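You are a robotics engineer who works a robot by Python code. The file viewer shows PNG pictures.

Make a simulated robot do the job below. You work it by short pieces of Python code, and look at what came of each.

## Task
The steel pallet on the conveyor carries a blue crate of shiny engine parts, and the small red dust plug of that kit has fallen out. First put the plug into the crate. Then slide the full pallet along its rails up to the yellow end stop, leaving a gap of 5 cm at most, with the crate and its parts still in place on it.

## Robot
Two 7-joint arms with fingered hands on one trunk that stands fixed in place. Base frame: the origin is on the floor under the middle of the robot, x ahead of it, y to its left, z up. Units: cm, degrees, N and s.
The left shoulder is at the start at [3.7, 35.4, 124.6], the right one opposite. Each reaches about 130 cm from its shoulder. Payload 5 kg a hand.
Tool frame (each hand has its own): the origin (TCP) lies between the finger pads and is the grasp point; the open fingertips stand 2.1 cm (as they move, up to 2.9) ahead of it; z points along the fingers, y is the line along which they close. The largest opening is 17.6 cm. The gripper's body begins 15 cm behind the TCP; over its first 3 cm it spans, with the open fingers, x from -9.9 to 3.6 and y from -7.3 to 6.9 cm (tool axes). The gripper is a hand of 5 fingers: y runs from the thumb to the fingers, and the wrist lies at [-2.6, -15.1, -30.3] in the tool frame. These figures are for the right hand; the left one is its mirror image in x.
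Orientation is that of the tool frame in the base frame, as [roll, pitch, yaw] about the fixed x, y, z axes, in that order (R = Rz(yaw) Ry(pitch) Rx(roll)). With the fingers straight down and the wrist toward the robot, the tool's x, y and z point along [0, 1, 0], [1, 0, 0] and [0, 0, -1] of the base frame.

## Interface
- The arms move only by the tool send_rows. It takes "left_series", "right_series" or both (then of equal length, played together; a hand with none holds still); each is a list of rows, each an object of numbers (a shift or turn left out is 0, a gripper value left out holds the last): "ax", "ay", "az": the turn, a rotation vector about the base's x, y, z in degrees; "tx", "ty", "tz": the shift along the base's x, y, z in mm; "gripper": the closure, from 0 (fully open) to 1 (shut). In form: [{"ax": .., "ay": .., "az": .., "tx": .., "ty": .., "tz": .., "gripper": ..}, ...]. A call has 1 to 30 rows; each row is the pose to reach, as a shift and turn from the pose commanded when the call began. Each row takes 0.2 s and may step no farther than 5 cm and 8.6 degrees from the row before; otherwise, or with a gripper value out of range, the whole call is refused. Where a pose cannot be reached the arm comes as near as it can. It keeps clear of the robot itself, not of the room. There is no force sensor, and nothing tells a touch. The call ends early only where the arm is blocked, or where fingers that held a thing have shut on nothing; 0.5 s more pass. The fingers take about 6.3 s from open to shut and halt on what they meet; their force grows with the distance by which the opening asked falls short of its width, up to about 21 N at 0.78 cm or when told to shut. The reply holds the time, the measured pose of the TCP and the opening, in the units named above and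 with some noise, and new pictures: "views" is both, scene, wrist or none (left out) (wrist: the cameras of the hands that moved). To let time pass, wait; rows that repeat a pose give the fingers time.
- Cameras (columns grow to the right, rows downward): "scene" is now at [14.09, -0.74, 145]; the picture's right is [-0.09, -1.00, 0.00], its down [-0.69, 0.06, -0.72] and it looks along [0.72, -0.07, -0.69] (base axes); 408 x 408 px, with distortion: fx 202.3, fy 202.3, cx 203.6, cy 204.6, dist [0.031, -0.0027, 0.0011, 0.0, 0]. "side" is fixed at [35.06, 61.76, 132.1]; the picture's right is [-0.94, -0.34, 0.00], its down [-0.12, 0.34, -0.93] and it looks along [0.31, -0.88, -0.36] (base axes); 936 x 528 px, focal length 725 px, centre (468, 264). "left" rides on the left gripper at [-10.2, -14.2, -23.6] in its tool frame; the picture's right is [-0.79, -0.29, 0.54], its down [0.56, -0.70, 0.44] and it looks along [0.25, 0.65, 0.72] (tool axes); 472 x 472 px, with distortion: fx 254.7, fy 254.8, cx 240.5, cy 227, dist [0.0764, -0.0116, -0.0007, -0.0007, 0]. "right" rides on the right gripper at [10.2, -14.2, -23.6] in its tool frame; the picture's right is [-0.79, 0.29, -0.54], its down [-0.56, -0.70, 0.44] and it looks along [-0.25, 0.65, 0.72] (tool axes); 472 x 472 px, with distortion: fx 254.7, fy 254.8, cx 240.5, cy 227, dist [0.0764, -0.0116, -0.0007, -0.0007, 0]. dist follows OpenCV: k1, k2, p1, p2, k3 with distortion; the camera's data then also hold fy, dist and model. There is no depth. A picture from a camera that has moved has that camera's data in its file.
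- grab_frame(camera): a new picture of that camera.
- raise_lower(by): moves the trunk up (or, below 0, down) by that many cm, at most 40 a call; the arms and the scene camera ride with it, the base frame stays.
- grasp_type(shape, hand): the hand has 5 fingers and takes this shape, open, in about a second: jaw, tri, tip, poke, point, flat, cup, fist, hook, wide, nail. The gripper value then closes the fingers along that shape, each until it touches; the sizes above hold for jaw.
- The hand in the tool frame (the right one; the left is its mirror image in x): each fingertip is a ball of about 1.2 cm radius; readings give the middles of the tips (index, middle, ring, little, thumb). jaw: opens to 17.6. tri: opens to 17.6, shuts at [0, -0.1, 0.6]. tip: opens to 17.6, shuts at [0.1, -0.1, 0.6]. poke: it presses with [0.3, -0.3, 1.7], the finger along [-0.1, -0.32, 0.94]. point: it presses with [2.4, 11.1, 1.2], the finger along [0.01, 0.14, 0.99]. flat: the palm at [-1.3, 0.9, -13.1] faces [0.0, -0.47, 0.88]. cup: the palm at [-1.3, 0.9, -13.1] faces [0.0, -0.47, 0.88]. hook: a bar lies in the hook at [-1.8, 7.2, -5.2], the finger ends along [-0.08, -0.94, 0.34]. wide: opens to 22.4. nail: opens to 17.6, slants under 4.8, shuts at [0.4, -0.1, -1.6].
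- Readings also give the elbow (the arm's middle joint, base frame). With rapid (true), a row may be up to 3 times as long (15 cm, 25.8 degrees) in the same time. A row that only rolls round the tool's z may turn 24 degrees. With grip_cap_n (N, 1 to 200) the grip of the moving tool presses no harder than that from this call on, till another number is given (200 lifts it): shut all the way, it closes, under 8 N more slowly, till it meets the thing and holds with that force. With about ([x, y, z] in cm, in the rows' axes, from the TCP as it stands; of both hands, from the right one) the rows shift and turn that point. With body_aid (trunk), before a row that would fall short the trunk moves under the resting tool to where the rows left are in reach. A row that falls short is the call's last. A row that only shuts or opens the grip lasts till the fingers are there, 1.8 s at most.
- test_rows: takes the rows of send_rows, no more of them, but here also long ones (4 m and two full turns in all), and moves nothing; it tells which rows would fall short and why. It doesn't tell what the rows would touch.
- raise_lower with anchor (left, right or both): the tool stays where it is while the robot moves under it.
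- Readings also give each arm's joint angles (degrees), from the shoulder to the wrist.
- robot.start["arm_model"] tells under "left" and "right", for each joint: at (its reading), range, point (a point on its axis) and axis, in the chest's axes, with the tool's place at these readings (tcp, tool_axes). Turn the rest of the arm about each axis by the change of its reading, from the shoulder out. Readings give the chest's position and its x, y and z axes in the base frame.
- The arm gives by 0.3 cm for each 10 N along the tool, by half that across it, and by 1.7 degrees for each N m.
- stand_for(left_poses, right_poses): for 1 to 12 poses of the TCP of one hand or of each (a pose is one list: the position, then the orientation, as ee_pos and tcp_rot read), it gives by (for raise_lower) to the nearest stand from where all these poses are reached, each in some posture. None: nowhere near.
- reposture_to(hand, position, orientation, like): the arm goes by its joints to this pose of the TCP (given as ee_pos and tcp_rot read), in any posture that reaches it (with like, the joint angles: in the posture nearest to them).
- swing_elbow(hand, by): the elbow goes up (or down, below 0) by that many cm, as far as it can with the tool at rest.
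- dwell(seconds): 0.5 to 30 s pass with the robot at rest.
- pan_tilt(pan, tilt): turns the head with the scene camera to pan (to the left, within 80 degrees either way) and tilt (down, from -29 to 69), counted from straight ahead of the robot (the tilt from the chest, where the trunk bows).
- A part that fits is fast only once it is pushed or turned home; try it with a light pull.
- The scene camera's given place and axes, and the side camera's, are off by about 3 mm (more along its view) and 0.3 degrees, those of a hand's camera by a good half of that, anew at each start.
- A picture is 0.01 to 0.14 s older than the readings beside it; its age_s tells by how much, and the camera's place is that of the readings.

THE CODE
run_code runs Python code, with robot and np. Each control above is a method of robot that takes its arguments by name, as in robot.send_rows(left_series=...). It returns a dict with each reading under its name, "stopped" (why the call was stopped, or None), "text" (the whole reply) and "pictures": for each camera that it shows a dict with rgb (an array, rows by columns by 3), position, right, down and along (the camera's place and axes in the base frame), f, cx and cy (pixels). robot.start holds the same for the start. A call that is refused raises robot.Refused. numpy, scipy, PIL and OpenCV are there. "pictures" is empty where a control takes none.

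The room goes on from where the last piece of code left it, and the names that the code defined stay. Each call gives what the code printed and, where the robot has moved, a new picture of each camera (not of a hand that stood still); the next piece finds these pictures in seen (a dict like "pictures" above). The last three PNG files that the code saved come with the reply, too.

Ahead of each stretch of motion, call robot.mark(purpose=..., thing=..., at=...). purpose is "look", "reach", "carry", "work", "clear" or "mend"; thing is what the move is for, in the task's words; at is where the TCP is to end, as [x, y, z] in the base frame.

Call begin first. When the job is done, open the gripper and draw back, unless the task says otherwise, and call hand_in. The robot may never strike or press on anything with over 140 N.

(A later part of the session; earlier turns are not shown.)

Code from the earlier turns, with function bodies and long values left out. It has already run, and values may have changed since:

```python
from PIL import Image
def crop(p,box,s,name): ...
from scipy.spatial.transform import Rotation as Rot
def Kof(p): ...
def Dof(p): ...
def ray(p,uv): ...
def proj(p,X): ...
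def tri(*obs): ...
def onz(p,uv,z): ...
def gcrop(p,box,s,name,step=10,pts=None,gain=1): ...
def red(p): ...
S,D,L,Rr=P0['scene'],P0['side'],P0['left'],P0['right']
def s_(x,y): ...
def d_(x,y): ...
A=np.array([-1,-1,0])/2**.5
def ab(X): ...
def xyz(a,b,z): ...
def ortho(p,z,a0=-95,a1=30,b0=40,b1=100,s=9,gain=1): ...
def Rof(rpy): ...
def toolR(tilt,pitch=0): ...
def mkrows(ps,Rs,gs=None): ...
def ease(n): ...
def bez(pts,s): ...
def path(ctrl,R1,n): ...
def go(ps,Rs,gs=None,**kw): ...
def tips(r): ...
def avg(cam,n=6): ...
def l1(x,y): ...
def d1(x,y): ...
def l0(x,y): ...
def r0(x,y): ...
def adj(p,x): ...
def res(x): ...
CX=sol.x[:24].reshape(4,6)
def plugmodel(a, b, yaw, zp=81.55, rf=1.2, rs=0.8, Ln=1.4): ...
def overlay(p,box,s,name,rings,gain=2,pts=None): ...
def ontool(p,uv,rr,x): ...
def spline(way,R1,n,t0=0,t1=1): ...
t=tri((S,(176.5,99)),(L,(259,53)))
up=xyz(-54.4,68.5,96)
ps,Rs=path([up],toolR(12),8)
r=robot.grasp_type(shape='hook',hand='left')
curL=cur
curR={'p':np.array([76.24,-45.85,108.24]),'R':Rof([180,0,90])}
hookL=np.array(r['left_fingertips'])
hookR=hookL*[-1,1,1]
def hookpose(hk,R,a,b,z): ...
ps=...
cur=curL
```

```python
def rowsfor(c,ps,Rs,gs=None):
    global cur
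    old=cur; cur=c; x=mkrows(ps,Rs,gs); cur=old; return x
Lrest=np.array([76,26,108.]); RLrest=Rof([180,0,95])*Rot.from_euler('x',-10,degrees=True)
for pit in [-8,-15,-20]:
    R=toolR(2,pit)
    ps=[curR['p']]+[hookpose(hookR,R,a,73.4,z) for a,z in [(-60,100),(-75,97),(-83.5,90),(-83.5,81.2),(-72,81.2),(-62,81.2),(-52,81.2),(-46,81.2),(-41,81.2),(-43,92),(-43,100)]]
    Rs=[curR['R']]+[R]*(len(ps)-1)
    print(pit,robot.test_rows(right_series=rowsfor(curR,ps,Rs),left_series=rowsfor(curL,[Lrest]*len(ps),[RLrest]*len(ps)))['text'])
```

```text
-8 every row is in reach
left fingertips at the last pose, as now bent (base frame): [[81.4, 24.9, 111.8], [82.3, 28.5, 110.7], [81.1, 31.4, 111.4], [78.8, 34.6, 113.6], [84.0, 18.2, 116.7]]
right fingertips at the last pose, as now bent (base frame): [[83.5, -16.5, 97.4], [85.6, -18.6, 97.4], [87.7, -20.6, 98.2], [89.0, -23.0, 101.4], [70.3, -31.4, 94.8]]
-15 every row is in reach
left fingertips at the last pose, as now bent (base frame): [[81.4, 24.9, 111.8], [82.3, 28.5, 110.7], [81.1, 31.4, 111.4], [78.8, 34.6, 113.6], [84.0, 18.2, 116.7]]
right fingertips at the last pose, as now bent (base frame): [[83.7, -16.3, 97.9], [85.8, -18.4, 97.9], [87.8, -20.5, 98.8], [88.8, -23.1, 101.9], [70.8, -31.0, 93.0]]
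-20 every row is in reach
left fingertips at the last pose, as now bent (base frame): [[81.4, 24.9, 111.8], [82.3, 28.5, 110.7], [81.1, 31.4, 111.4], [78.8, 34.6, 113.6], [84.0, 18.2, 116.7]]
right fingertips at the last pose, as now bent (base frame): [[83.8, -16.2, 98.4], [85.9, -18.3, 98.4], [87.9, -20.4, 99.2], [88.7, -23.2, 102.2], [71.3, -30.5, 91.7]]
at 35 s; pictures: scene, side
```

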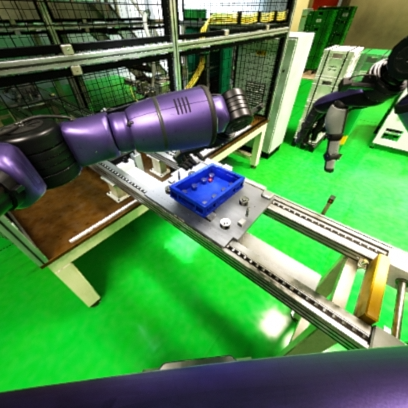

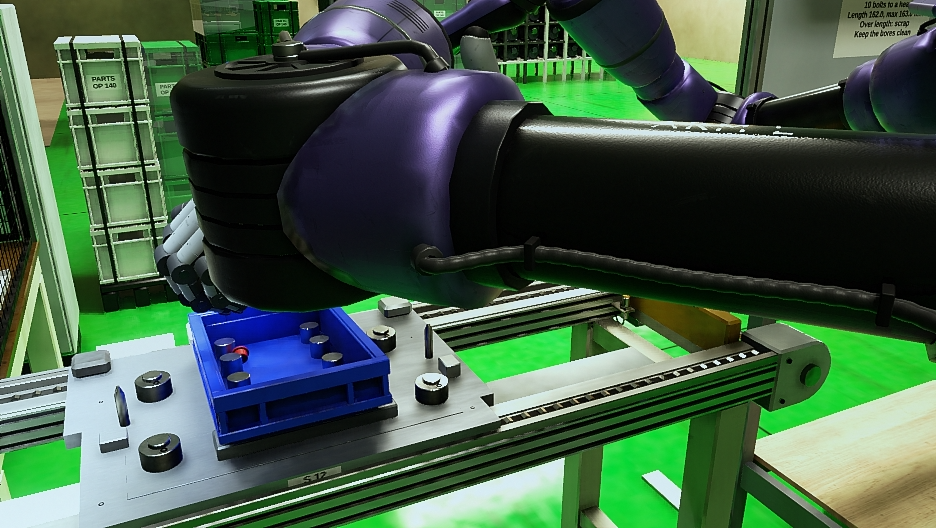

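```python
Rh=toolR(2,-12)
def tipsR(r): return np.array(r['right_ee_pos'])+Rof(r['right_tcp_rot']).apply(np.array(r['right_fingertips']))
hk0=hookpose(hookR,Rh,-83.2,73.4,81.2)
robot.mark(purpose='reach',thing='steel pallet',at=[float(v) for v in hk0])
r=robot.grasp_type(shape='hook',hand='right'); print(r['right_fingertips'],r['right_width'])
hookR=np.array(r['right_fingertips'])
cur=curL; pl,Rl=path([curL['p']+[-3,8,9],Lrest],RLrest,20)
cur=curR; pr,Rr_=path([hookpose(hookR,Rh,-65,76,106),hookpose(hookR,Rh,-83.2,73.4,101),hookpose(hookR,Rh,-83.2,73.4,86.5)],Rh,28)
pr=[curR['p']]*2+pr; Rr_=[curR['R']]*2+Rr_; pl+= [pl[-1]]*10; Rl+=[Rl[-1]]*10
print(np.linalg.norm(np.diff(pr,axis=0),axis=1).max())
print([ab(p+R.apply(hookR[1])).tolist() for p,R in zip(pr,Rr_)][::2])
kw=dict(right_series=rowsfor(curR,pr,Rr_),left_series=rowsfor(curL,pl,Rl))
t=robot.test_rows(**kw)['text']; print(t)
if t.startswith('every'):
    r=robot.send_rows(**kw,views='both'); print(r['stopped'],r['text']); print(ab(tipsR(r)))
    if r['stopped'] is None:
        curL.update(p=pl[-1],R=Rl[-1]); curR.update(p=pr[-1],R=Rr_[-1])
```

```text
[[1.34, 5.82, -2.93], [-1.74, 6.97, -1.43], [-4.91, 6.02, -2.39], [-8.31, 4.38, -4.77], [8.64, 8.55, -7.35]] 4.01
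4.240923093036013
[[-25.19, 92.49, 109.67], [-25.63, 92.34, 109.61], [-28.94, 91.27, 109.13], [-34.81, 89.38, 108.26], [-42.35, 87.01, 107.06], [-50.63, 84.45, 105.59], [-58.86, 81.97, 103.85], [-66.35, 79.74, 101.84], [-72.65, 77.86, 99.54], [-77.51, 76.37, 96.98], [-80.9, 75.25, 94.22], [-82.97, 74.45, 91.43], [-84.01, 73.91, 88.86], [-84.4, 73.57, 86.83], [-84.48, 73.41, 85.67]]
every row is in reach
left fingertips at the last pose, as now bent (base frame): [[81.3, 25.1, 111.9], [81.9, 28.4, 110.9], [80.4, 31.4, 111.6], [78.0, 34.5, 113.9], [83.9, 18.1, 116.6]]
right fingertips at the last pose, as now bent (base frame): [[108.3, 9.0, 86.7], [111.6, 7.7, 85.6], [112.9, 4.7, 86.5], [113.8, 0.8, 88.6], [104.3, 15.4, 91.3]]
None time: 43.9
left_ee_pos: [75.91, 26.03, 108.02]
left_tcp_rot: [169.8, 0.2, 95.1]
left_width: 3.97
left_shape: hook
left_fingertips: [[-1.38, 5.76, -2.91], [1.8, 6.53, -1.73], [4.9, 5.31, -2.65], [8.13, 3.71, -5.34], [-8.56, 8.52, -7.18]]
left_joint angles: [102.5, 48.5, -84.9, 123.5, 54.0, -87.4, 79.2]
left_elbow: [39.0, 70.65, 130.22]
right_ee_pos: [105.82, 4.27, 82.67]
right_tcp_rot: [168.3, 2.0, 135.0]
right_width: 3.95
right_shape: hook
right_fingertips: [[1.34, 5.82, -2.93], [-1.78, 6.4, -1.85], [-5.01, 5.43, -2.77], [-8.13, 3.8, -5.29], [8.64, 8.55, -7.35]]
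right_joint angles: [69.2, 0.7, -46.3, 46.2, 53.1, -51.1, -17.9]
right_elbow: [50.39, -33.48, 106.01]
left joints allow a turn about the tool's z of: [230.0, -120.0]
right joints allow a turn about the tool's z of: [80.0, -10.0]
trunk travel left (down, up): [-40.4, 39.7]
chest position: [3.39, 0.05, 124.59]
chest axes: [[0.9966, 0.0, -0.0824], [0.0, 1.0, 0.0], [0.0824, 0.0, 0.9966]]
head pan, tilt: [-5.2, 43.0]
[[-82.95  70.33  86.67]
 [-83.74  73.48  85.84]
 [-82.6   76.68  86.66]
 [-80.49  79.72  88.9 ]
 [-84.73  62.86  91.29]]
at 44 s; pictures: scene, right, left, side
```

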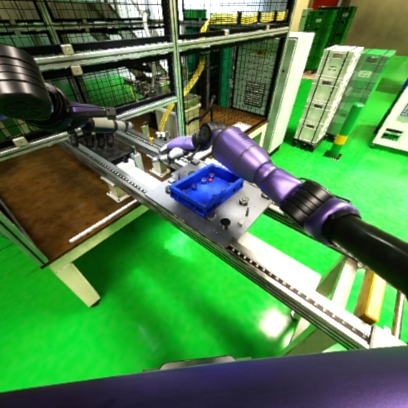

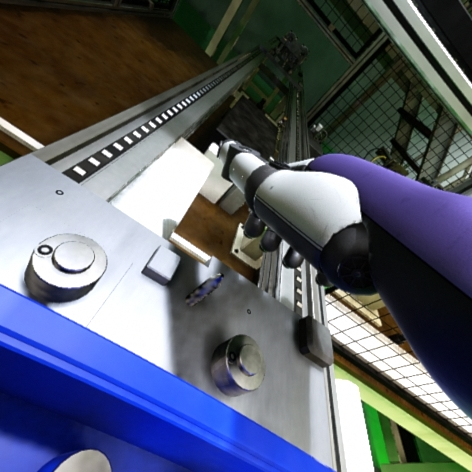

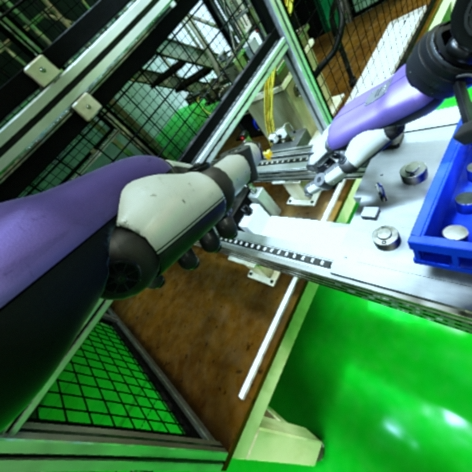

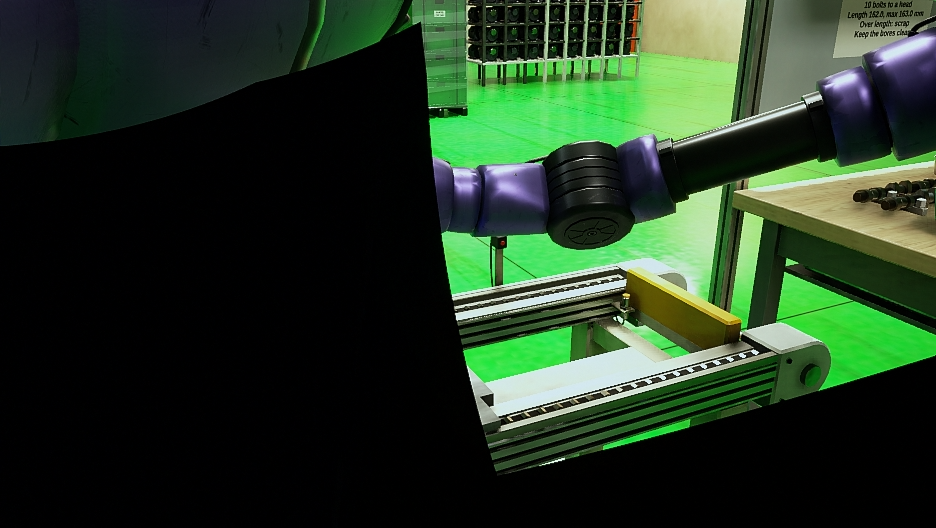

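```python
R1=seen['right']; rR1=r
Image.fromarray(ortho(R1,81.85,-92,-62,48,90,22,gain=1.2)).save('a.png')
Image.fromarray(np.vstack([ortho(adj(D,CX[1]),82.9,0,25,48,90,14),])).save('b.png')
Sc=adj(S,CX[0]);Dc=adj(D,CX[1])
for n,u,v in [('near',(366.5,315),(726,323.5)),('far',(378,254),(627,269)),('nearback',(377.5,320),(740,321))]:
    t=tri((Sc,u),(Dc,v));print(n,ab(t[0]),t[1])
print('front edge',ab(onz(Dc,d_(1100,420),81.47)),ab(onz(adj(Rr,CX[3]),r0(300,1019),81.47)))
```

```text
near [12.92 56.55 81.93] [0.44, 0.44]
far [12.01 81.06 82.6 ] [0.31, 0.31]
nearback [15.52 56.65 82.01] [0.09, 0.09]
front edge [-29.52  54.98  81.47] [-29.06  74.53  81.47]
at 44 s; pictures: a.png, b.png
```

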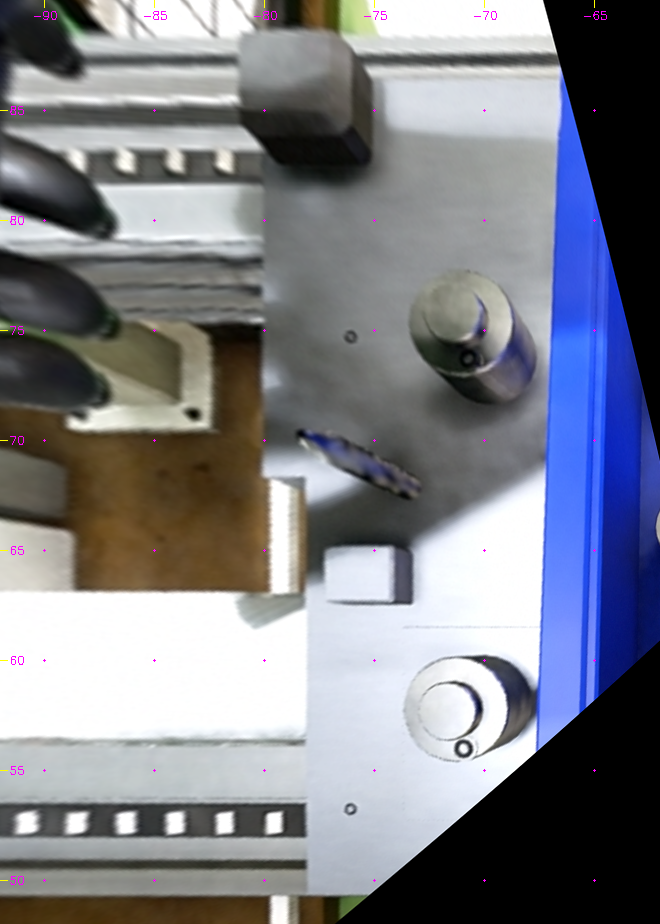

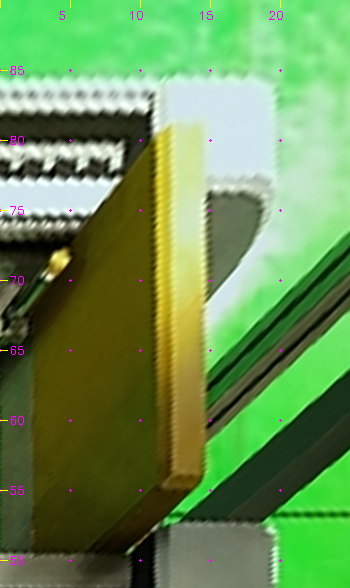

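```python
def goR(ps,Rs,gs=None,**kw):
    r=robot.send_rows(right_series=rowsfor(curR,ps,Rs,gs),**kw)
    if r['stopped'] is None: curR.update(p=np.array(ps[-1]),R=Rs[-1])
    print('stopped',r['stopped']);print('\n'.join(l for l in r['text'].split('\n') if not l.startswith('left')))
    print('ab',ab(r['right_ee_pos']),'cmd',ab(curR['p']),'elbow',ab(r['right_elbow']))
    print('tips ab',ab(tipsR(r)).tolist())
    return r
cur=curR
low=curR['p']+xyz(0.3,0,-5.45)
ps,Rs=path([low],Rh,8)
robot.mark(purpose='reach',thing='steel pallet',at=[float(v) for v in low])
r=goR(ps,Rs)
tz=ab(tipsR(r))
if r['stopped'] is None and abs(tz[0,2]-81.2)<0.35 and abs(tz[2,2]-81.2)<0.35:
    robot.mark(purpose='work',thing='steel pallet',at=[float(v) for v in low+41*A])
    ps,Rs=path([low+8*A],Rh,14)
    r=goR(ps,Rs,views='both')
    Image.fromarray(ortho(r['pictures']['right'],81.85,-88,-58,48,90,22,gain=1.2)).save('a.png')
```

```text
stopped None
time: 46.0
right_ee_pos: [105.62, 3.92, 77.29]
right_tcp_rot: [168.4, 2.0, 135.0]
right_width: 3.95
right_shape: hook
right_fingertips: [[1.34, 5.82, -2.93], [-1.78, 6.4, -1.85], [-5.01, 5.43, -2.77], [-8.13, 3.8, -5.29], [8.64, 8.55, -7.35]]
right_joint angles: [67.8, 0.9, -50.0, 43.1, 56.4, -46.1, -20.0]
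right_elbow: [49.47, -33.89, 104.3]
right joints allow a turn about the tool's z of: [80.0, -10.0]
trunk travel left (down, up): [-40.4, 39.7]
chest position: [3.63, 0.03, 124.53]
chest axes: [[0.9966, 0.0, -0.0827], [0.0, 1.0, 0.0], [0.0827, 0.0, 0.9966]]
head pan, tilt: [-5.2, 43.0]
ab [-77.46  71.91  77.29] cmd [-77.66  71.75  77.16] elbow [-11.02  58.94 104.3 ]
tips ab [[-82.57, 70.43, 81.28], [-83.35, 73.58, 80.45], [-82.22, 76.79, 81.27], [-80.12, 79.83, 83.52], [-84.35, 62.97, 85.9]]
stopped None
time: 49.1
right_ee_pos: [100.27, -1.35, 77.38]
right_tcp_rot: [168.8, 2.0, 135.7]
right_width: 3.99
right_shape: hook
right_fingertips: [[1.34, 5.82, -2.93], [-1.78, 6.4, -1.85], [-4.87, 5.51, -2.65], [-8.13, 3.8, -5.29], [8.64, 8.55, -7.35]]
right_joint angles: [61.5, 10.9, -49.7, 62.8, 53.1, -51.8, -12.7]
right_elbow: [46.73, -42.11, 99.81]
right joints allow a turn about the tool's z of: [110.0, -40.0]
trunk travel left (down, up): [-40.4, 39.7]
chest position: [3.58, -0.03, 124.62]
chest axes: [[0.9965, 0.0, -0.0831], [0.0, 1.0, -0.0004], [0.0831, 0.0004, 0.9965]]
head pan, tilt: [-5.2, 43.0]
ab [-69.95  71.86  77.38] cmd [-69.66  71.75  77.16] elbow [-3.27 62.82 99.81]
tips ab [[-75.07, 70.31, 81.34], [-75.89, 73.46, 80.5], [-74.89, 76.54, 81.22], [-72.74, 79.74, 83.59], [-76.8, 62.83, 85.94]]
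at 49 s; pictures: scene, right, side, a.png
```

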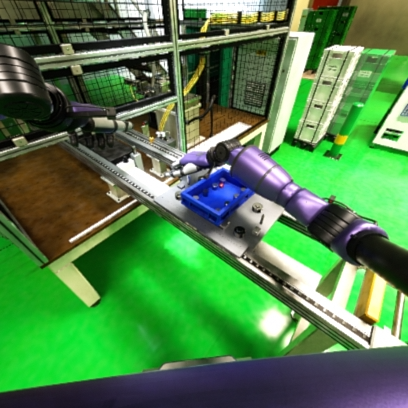

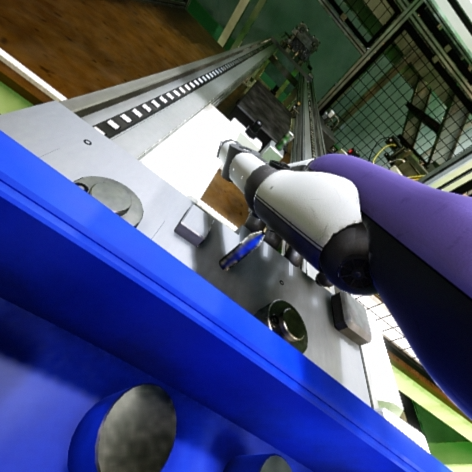

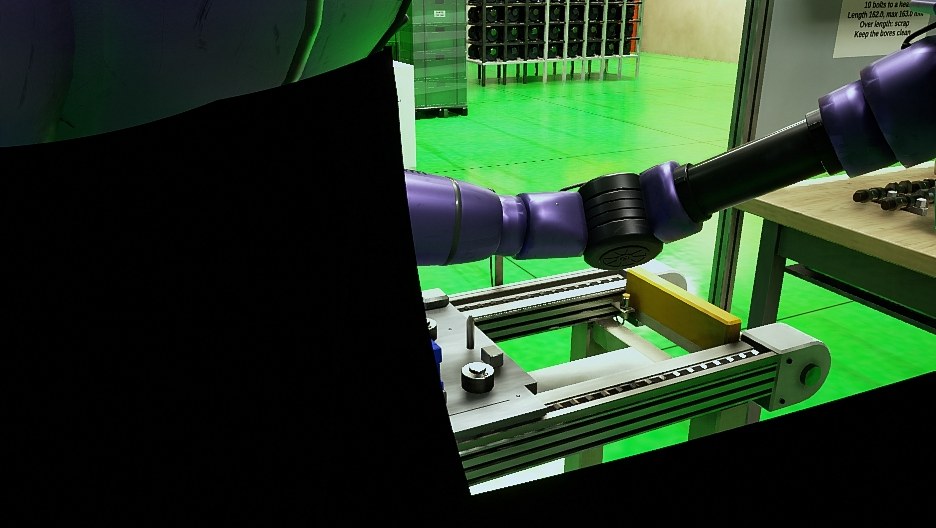

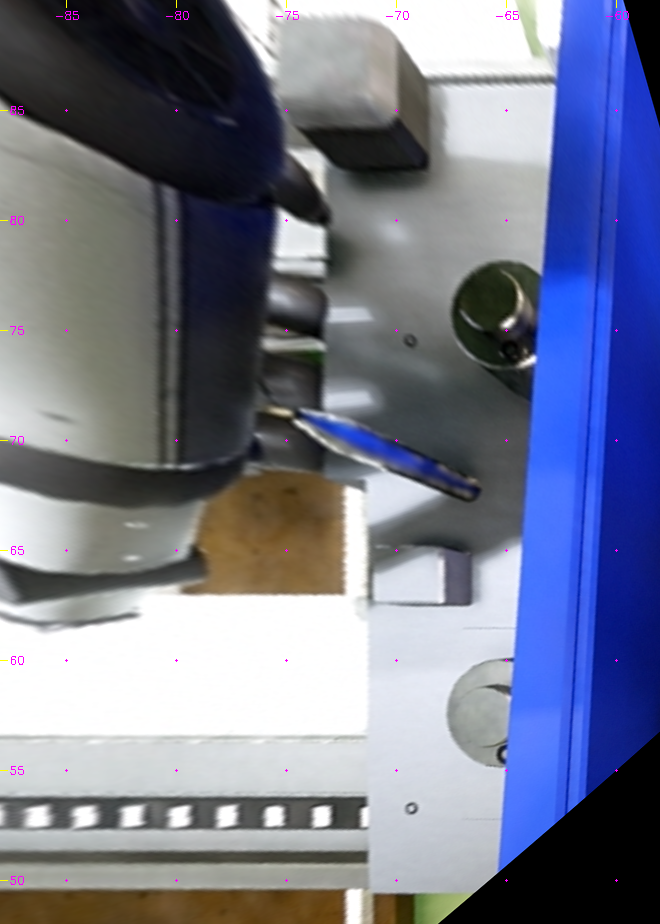

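```python
robot.mark(purpose='work',thing='steel pallet',at=[float(v) for v in low+40*A])
q=robot.swing_elbow(hand='right',by=9); print(q['stopped'],q['right_elbow'],ab(q['right_ee_pos']),q['right_joint angles'])
ps,Rs=path([low+36*A],Rh,30)
t=robot.test_rows(right_series=rowsfor(curR,ps,Rs))['text'];print(t)
if t.startswith('every') and q['right_elbow'][2]>106:
    r=goR(ps,Rs,views='both')
    D2=robot.grab_frame(camera='side')['pictures']['side']
    Image.fromarray(np.vstack([ortho(r['pictures']['scene'],81.85,-50,25,42,95,11),ortho(D2,81.85,-50,25,42,95,11)])).save('a.png')
```

```text
None [50.37, -46.78, 109.51] [-69.9   71.79  77.45] [75.3, 17.4, -79.1, 62.8, 71.0, -37.7, -2.4]
every row is in reach
right fingertips at the last pose, as now bent (base frame): [[82.6, -16.7, 81.1], [85.5, -18.4, 80.4], [86.9, -21.4, 81.3], [87.5, -25.2, 83.5], [78.6, -10.3, 85.8]]
stopped None
time: 57.2
right_ee_pos: [80.48, -21.1, 77.57]
right_tcp_rot: [168.9, 1.9, 136.0]
right_width: 4.0
right_shape: hook
right_fingertips: [[1.43, 5.77, -2.89], [-1.78, 6.4, -1.85], [-4.89, 5.51, -2.75], [-8.13, 3.8, -5.29], [8.64, 8.55, -7.35]]
right_joint angles: [68.4, 50.4, -79.2, 103.9, 60.8, -37.2, 11.7]
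right_elbow: [35.71, -71.92, 110.28]
right joints allow a turn about the tool's z of: [160.0, -170.0]
trunk travel left (down, up): [-40.4, 39.7]
chest position: [3.6, 0.12, 124.6]
chest axes: [[0.9966, 0.0, -0.0824], [-0.0001, 1.0, -0.0003], [0.0824, 0.0003, 0.9966]]
head pan, tilt: [-5.2, 43.0]
ab [-41.99  71.83  77.57] cmd [-41.66  71.75  77.16] elbow [ 25.6   76.11 110.28]
tips ab [[-47.07, 70.18, 81.47], [-47.94, 73.4, 80.67], [-46.95, 76.5, 81.49], [-44.84, 79.71, 83.76], [-48.81, 62.78, 86.14]]
at 57 s; pictures: scene, right, side, a.png
```

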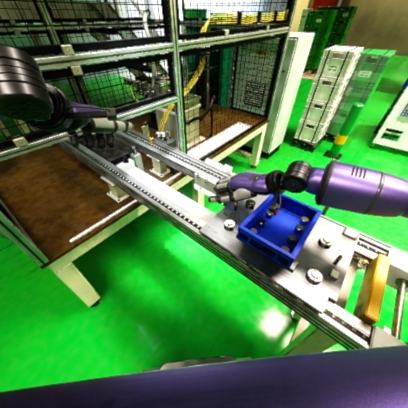

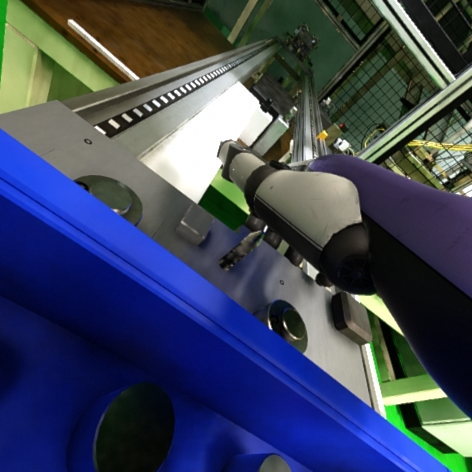

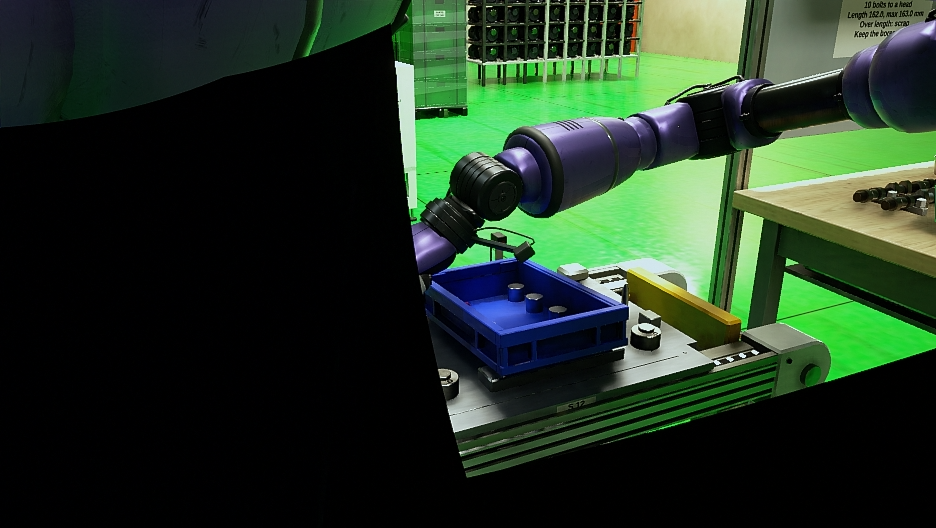

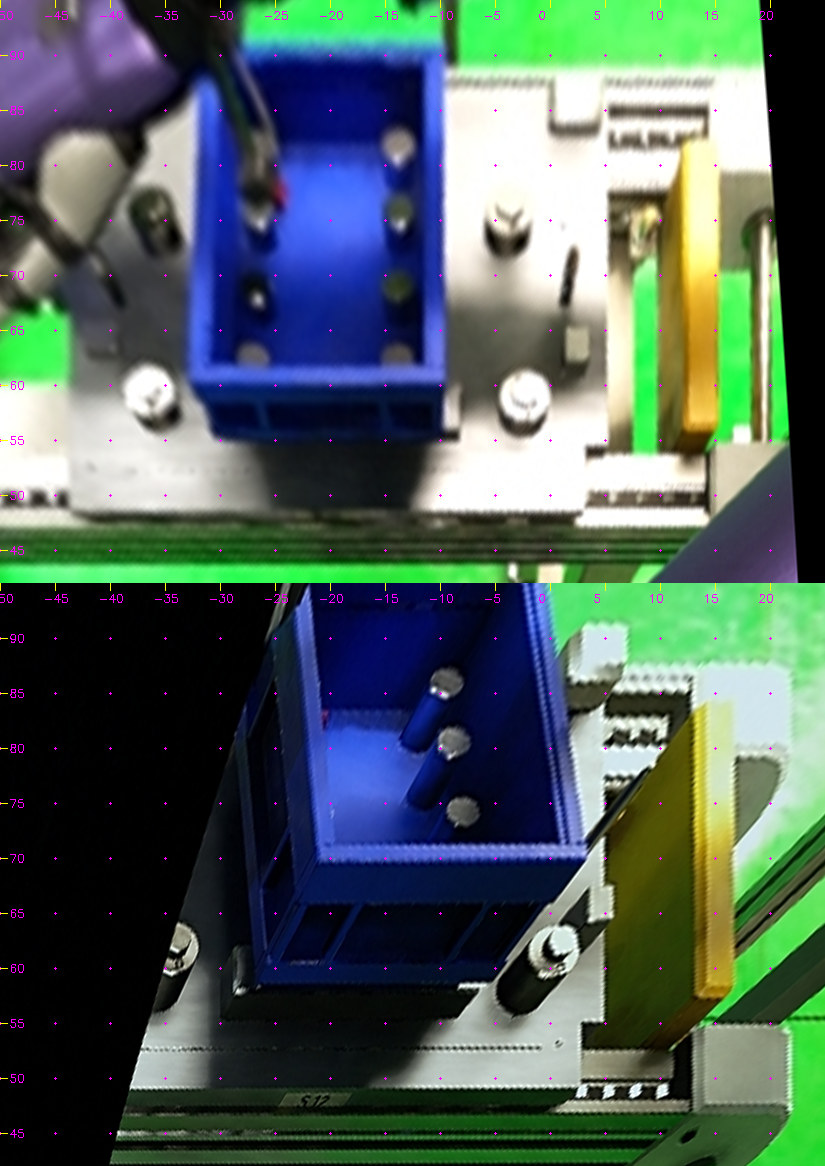

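```python
robot.mark(purpose='work',thing='steel pallet',at=[float(v) for v in low+41*A])
ps,Rs=path([low+41*A],Rh,10)
r=goR(ps,Rs,views='both')
D2=robot.grab_frame(camera='side')['pictures']['side']
Image.fromarray(np.vstack([ortho(r['pictures']['scene'],81.85,-50,25,42,95,11),ortho(D2,81.85,-50,25,42,95,11)])).save('a.png')
```

```text
stopped None
time: 59.5
right_ee_pos: [76.65, -24.78, 77.49]
right_tcp_rot: [168.8, 2.1, 136.1]
right_width: 4.0
right_shape: hook
right_fingertips: [[1.4, 5.64, -2.95], [-1.78, 6.4, -1.85], [-4.93, 5.42, -2.78], [-8.13, 3.8, -5.29], [8.64, 8.55, -7.35]]
right_joint angles: [66.6, 56.2, -78.7, 109.1, 60.8, -36.0, 11.3]
right_elbow: [31.75, -75.0, 110.79]
right joints allow a turn about the tool's z of: [150.0, -180.0]
trunk travel left (down, up): [-40.4, 39.7]
chest position: [3.6, 0.13, 124.59]
chest axes: [[0.9966, 0.0, -0.0824], [-0.0001, 1.0, -0.0004], [0.0824, 0.0004, 0.9966]]
head pan, tilt: [-5.2, 43.0]
ab [-36.68  71.72  77.49] cmd [-36.66  71.75  77.16] elbow [ 30.58  75.48 110.79]
tips ab [[-41.61, 70.08, 81.43], [-42.63, 73.27, 80.61], [-41.55, 76.42, 81.45], [-39.53, 79.58, 83.71], [-43.46, 62.63, 86.04]]
at 60 s; pictures: scene, right, side, a.png
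```

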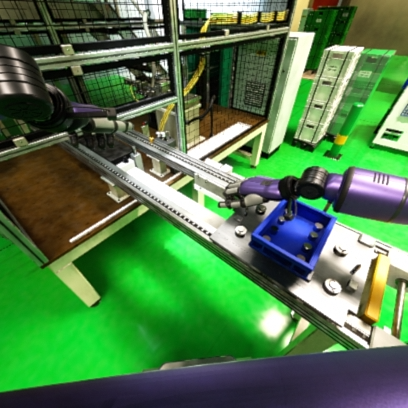

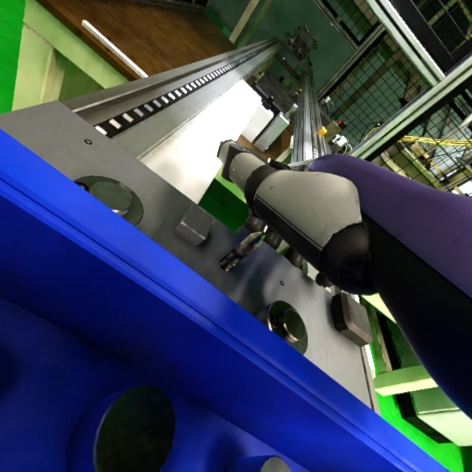

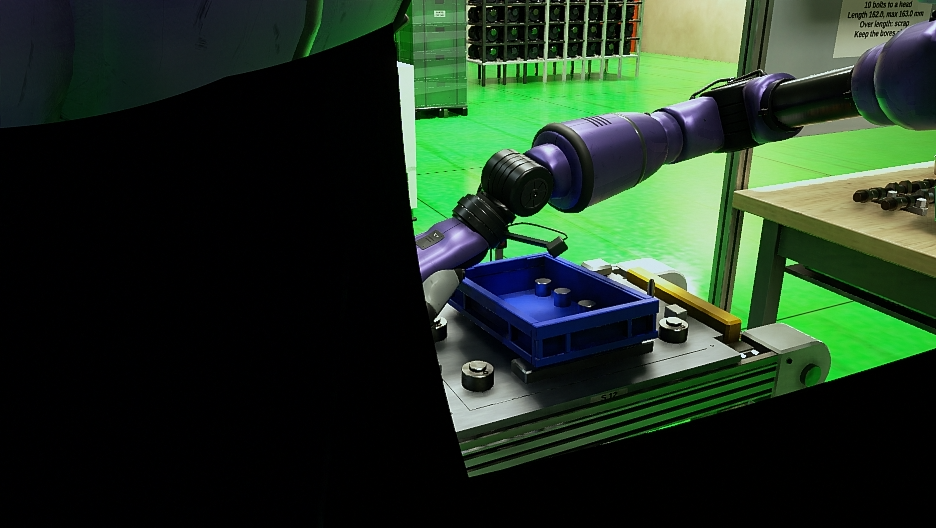

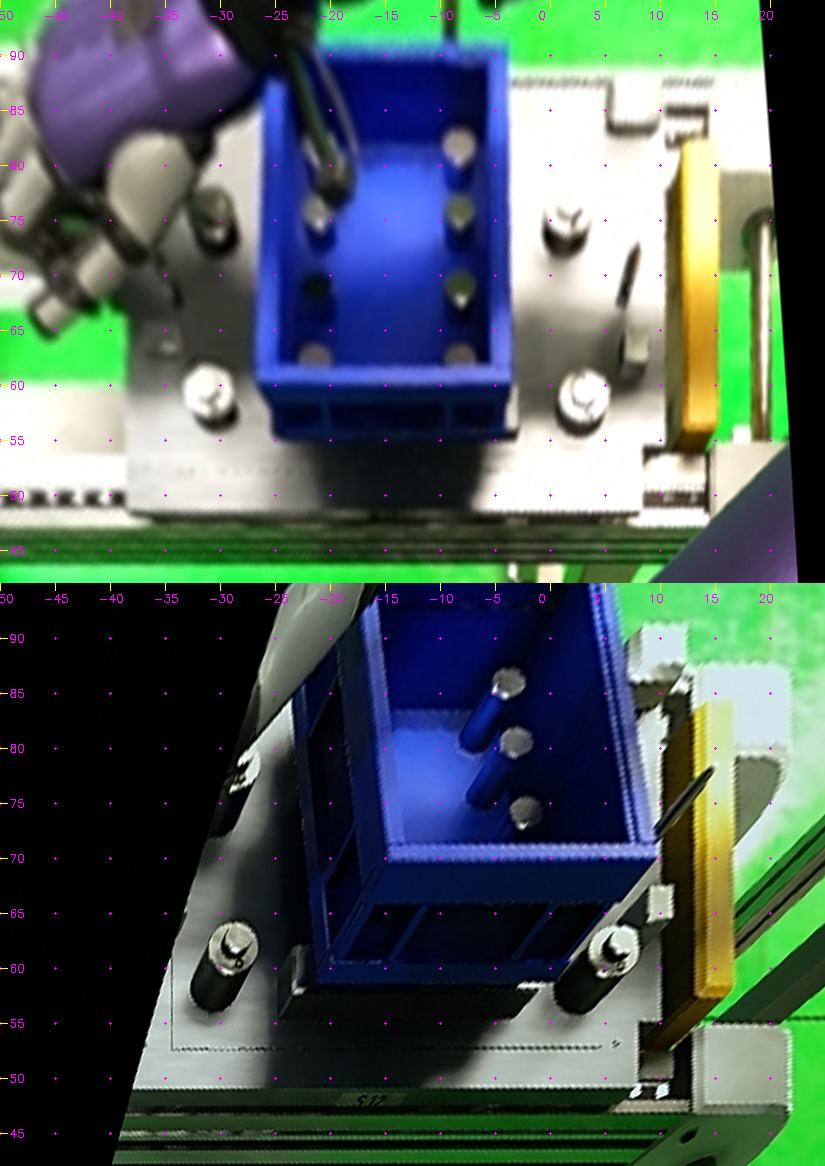

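```python
p0=curR['p'].copy(); end=p0+xyz(-3,0,22)
robot.mark(purpose='clear',thing='steel pallet',at=[float(v) for v in end])
ps,Rs=path([p0+xyz(-4.5,0,0),p0+xyz(-3.5,0,2),end],Rh,16)
print(robot.test_rows(right_series=rowsfor(curR,ps,Rs))['text'])
r=goR(ps,Rs,[0.0]*16,views='both')
print(r['left_width'],r['left_ee_pos'])
S3=avg('scene',4);D3=avg('side',2)
Image.fromarray(np.vstack([ortho(S3,81.85,-50,25,42,95,11),ortho(D3,81.85,-50,25,42,95,11)])).save('a.png')
gcrop(S3,(230,180,408,350),6,'b.png')
print(red(S3))
```

```text
every row is in reach
right fingertips at the last pose, as now bent (base frame): [[81.1, -18.2, 103.2], [84.0, -19.8, 102.4], [85.4, -22.8, 103.3], [86.0, -26.6, 105.5], [77.2, -11.7, 107.8]]
stopped None
time: 63.8
right_ee_pos: [78.53, -22.77, 99.13]
right_tcp_rot: [168.1, 2.2, 135.1]
right_width: 4.0
right_shape: hook
right_fingertips: [[1.5, 5.85, -2.94], [-1.78, 6.4, -1.85], [-4.93, 5.42, -2.78], [-8.13, 3.8, -5.29], [8.64, 8.55, -7.35]]
right_joint angles: [82.3, 55.2, -72.6, 112.6, 73.7, -51.8, 13.4]
right_elbow: [34.8, -74.01, 119.03]
right joints allow a turn about the tool's z of: [150.0, -180.0]
trunk travel left (down, up): [-40.4, 39.7]
chest position: [3.55, 0.03, 124.68]
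chest axes: [[0.9966, 0.0001, -0.0826], [0.0, 1.0, 0.0], [0.0826, 0.0, 0.9966]]
head pan, tilt: [-5.2, 43.0]
ab [-39.43  71.63  99.13] cmd [-39.66  71.75  99.16] elbow [ 27.73  76.94 119.03]
tips ab [[-44.54, 69.97, 103.15], [-45.31, 73.28, 102.33], [-44.17, 76.4, 103.15], [-42.07, 79.52, 105.4], [-46.26, 62.64, 107.75]]
3.97 [76.0, 25.95, 108.03]
[([312, 0, 25, 10, 153], [322.9, 3.1])]
at 64 s; pictures: scene, right, side, a.png, b.png
```

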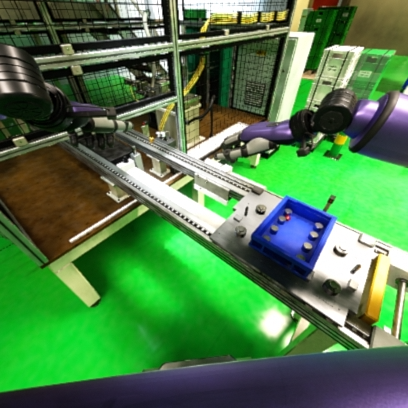

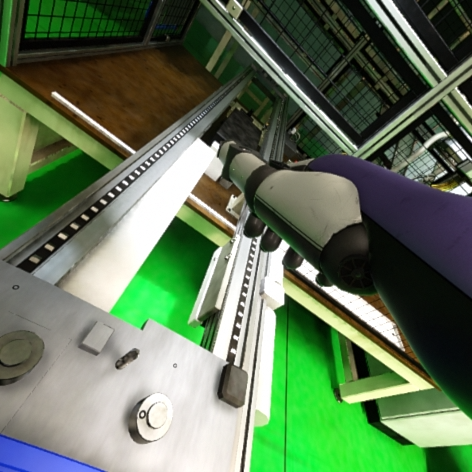

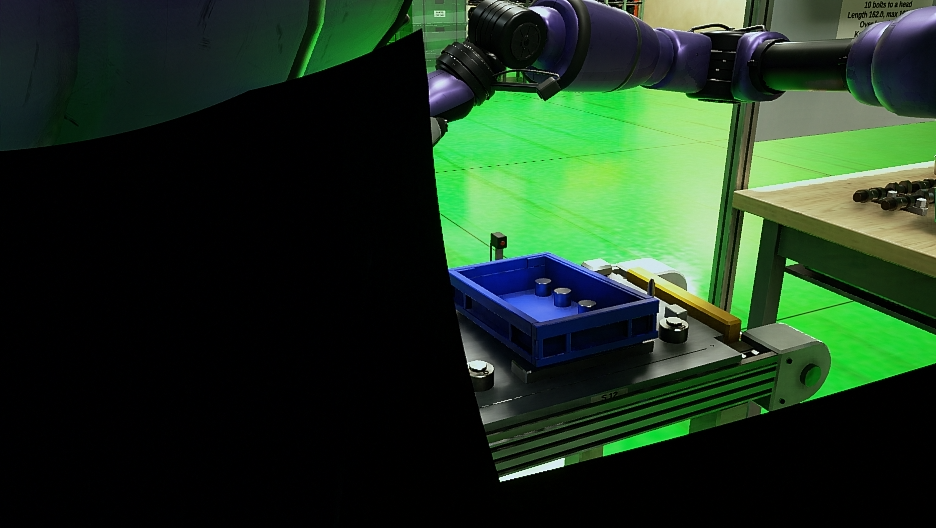

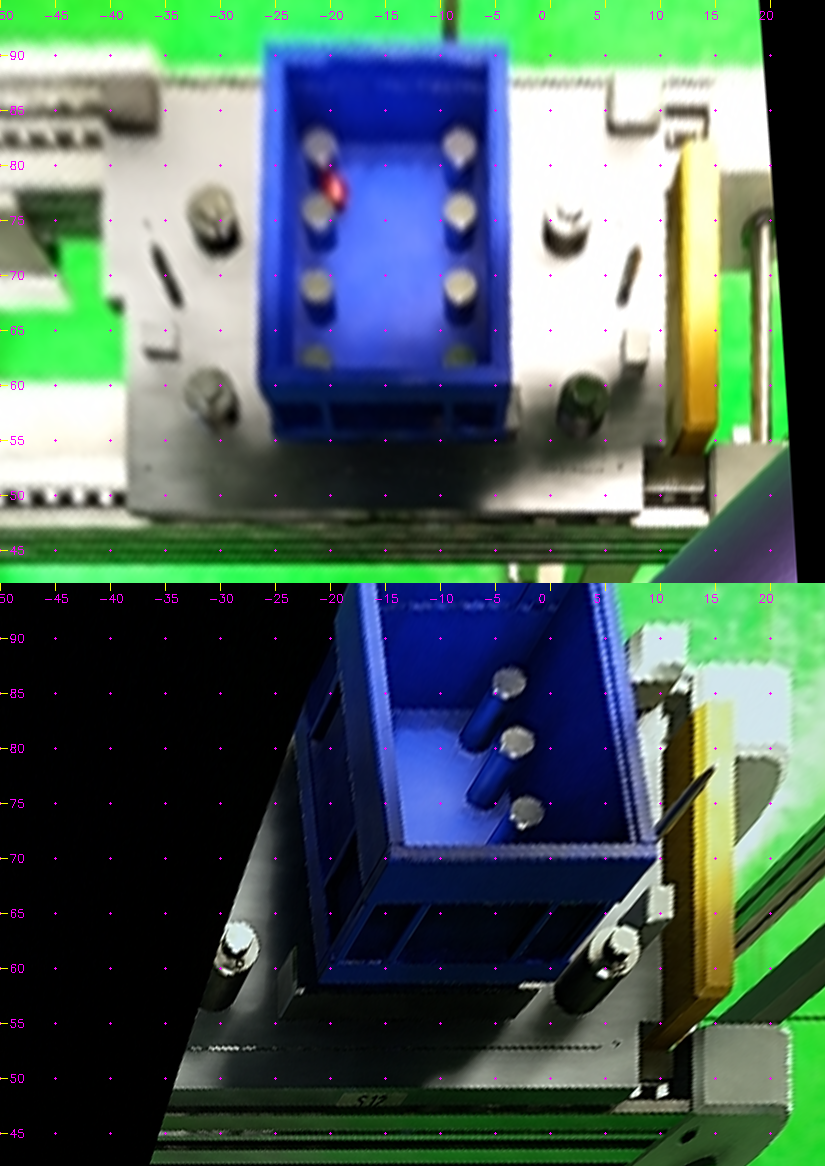

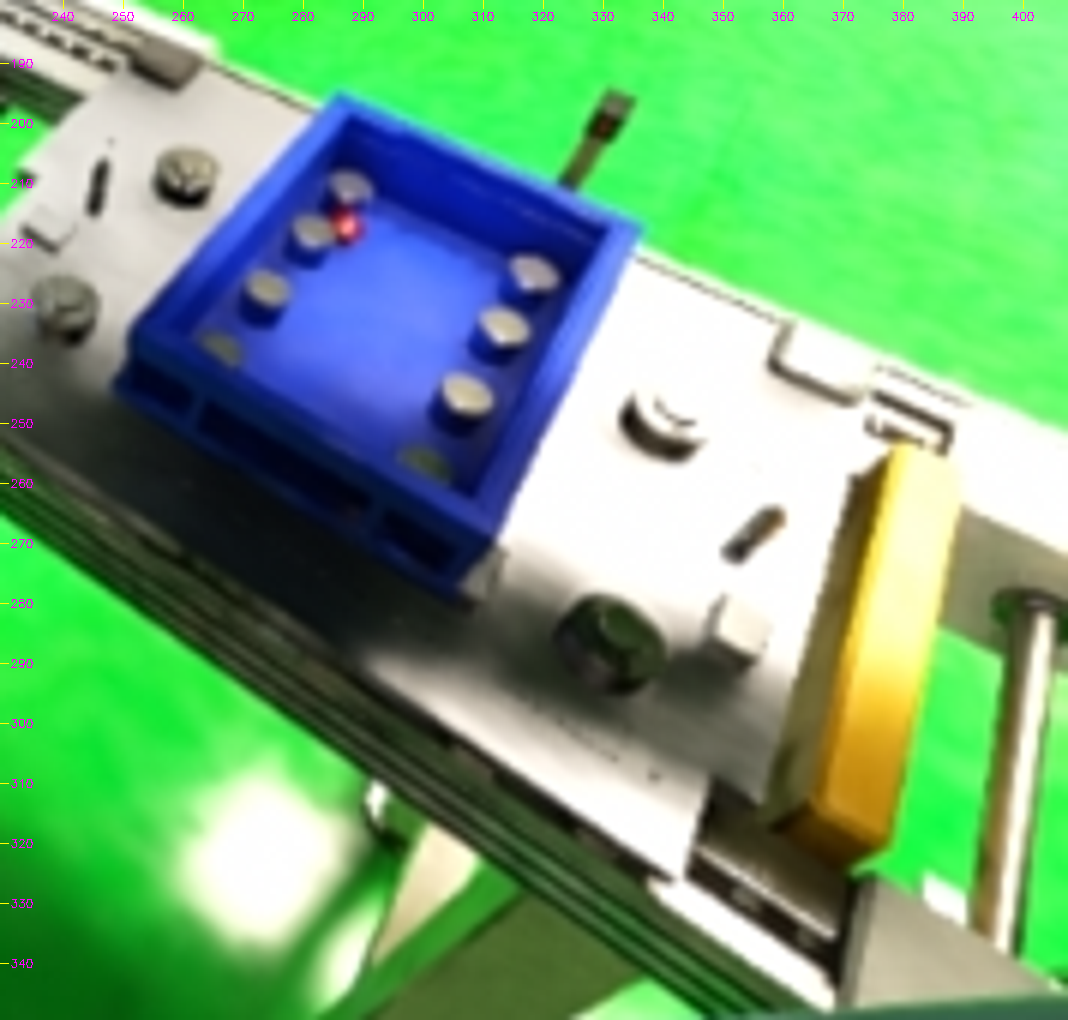

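Request:
hand_in()

```text
Handed in.
```

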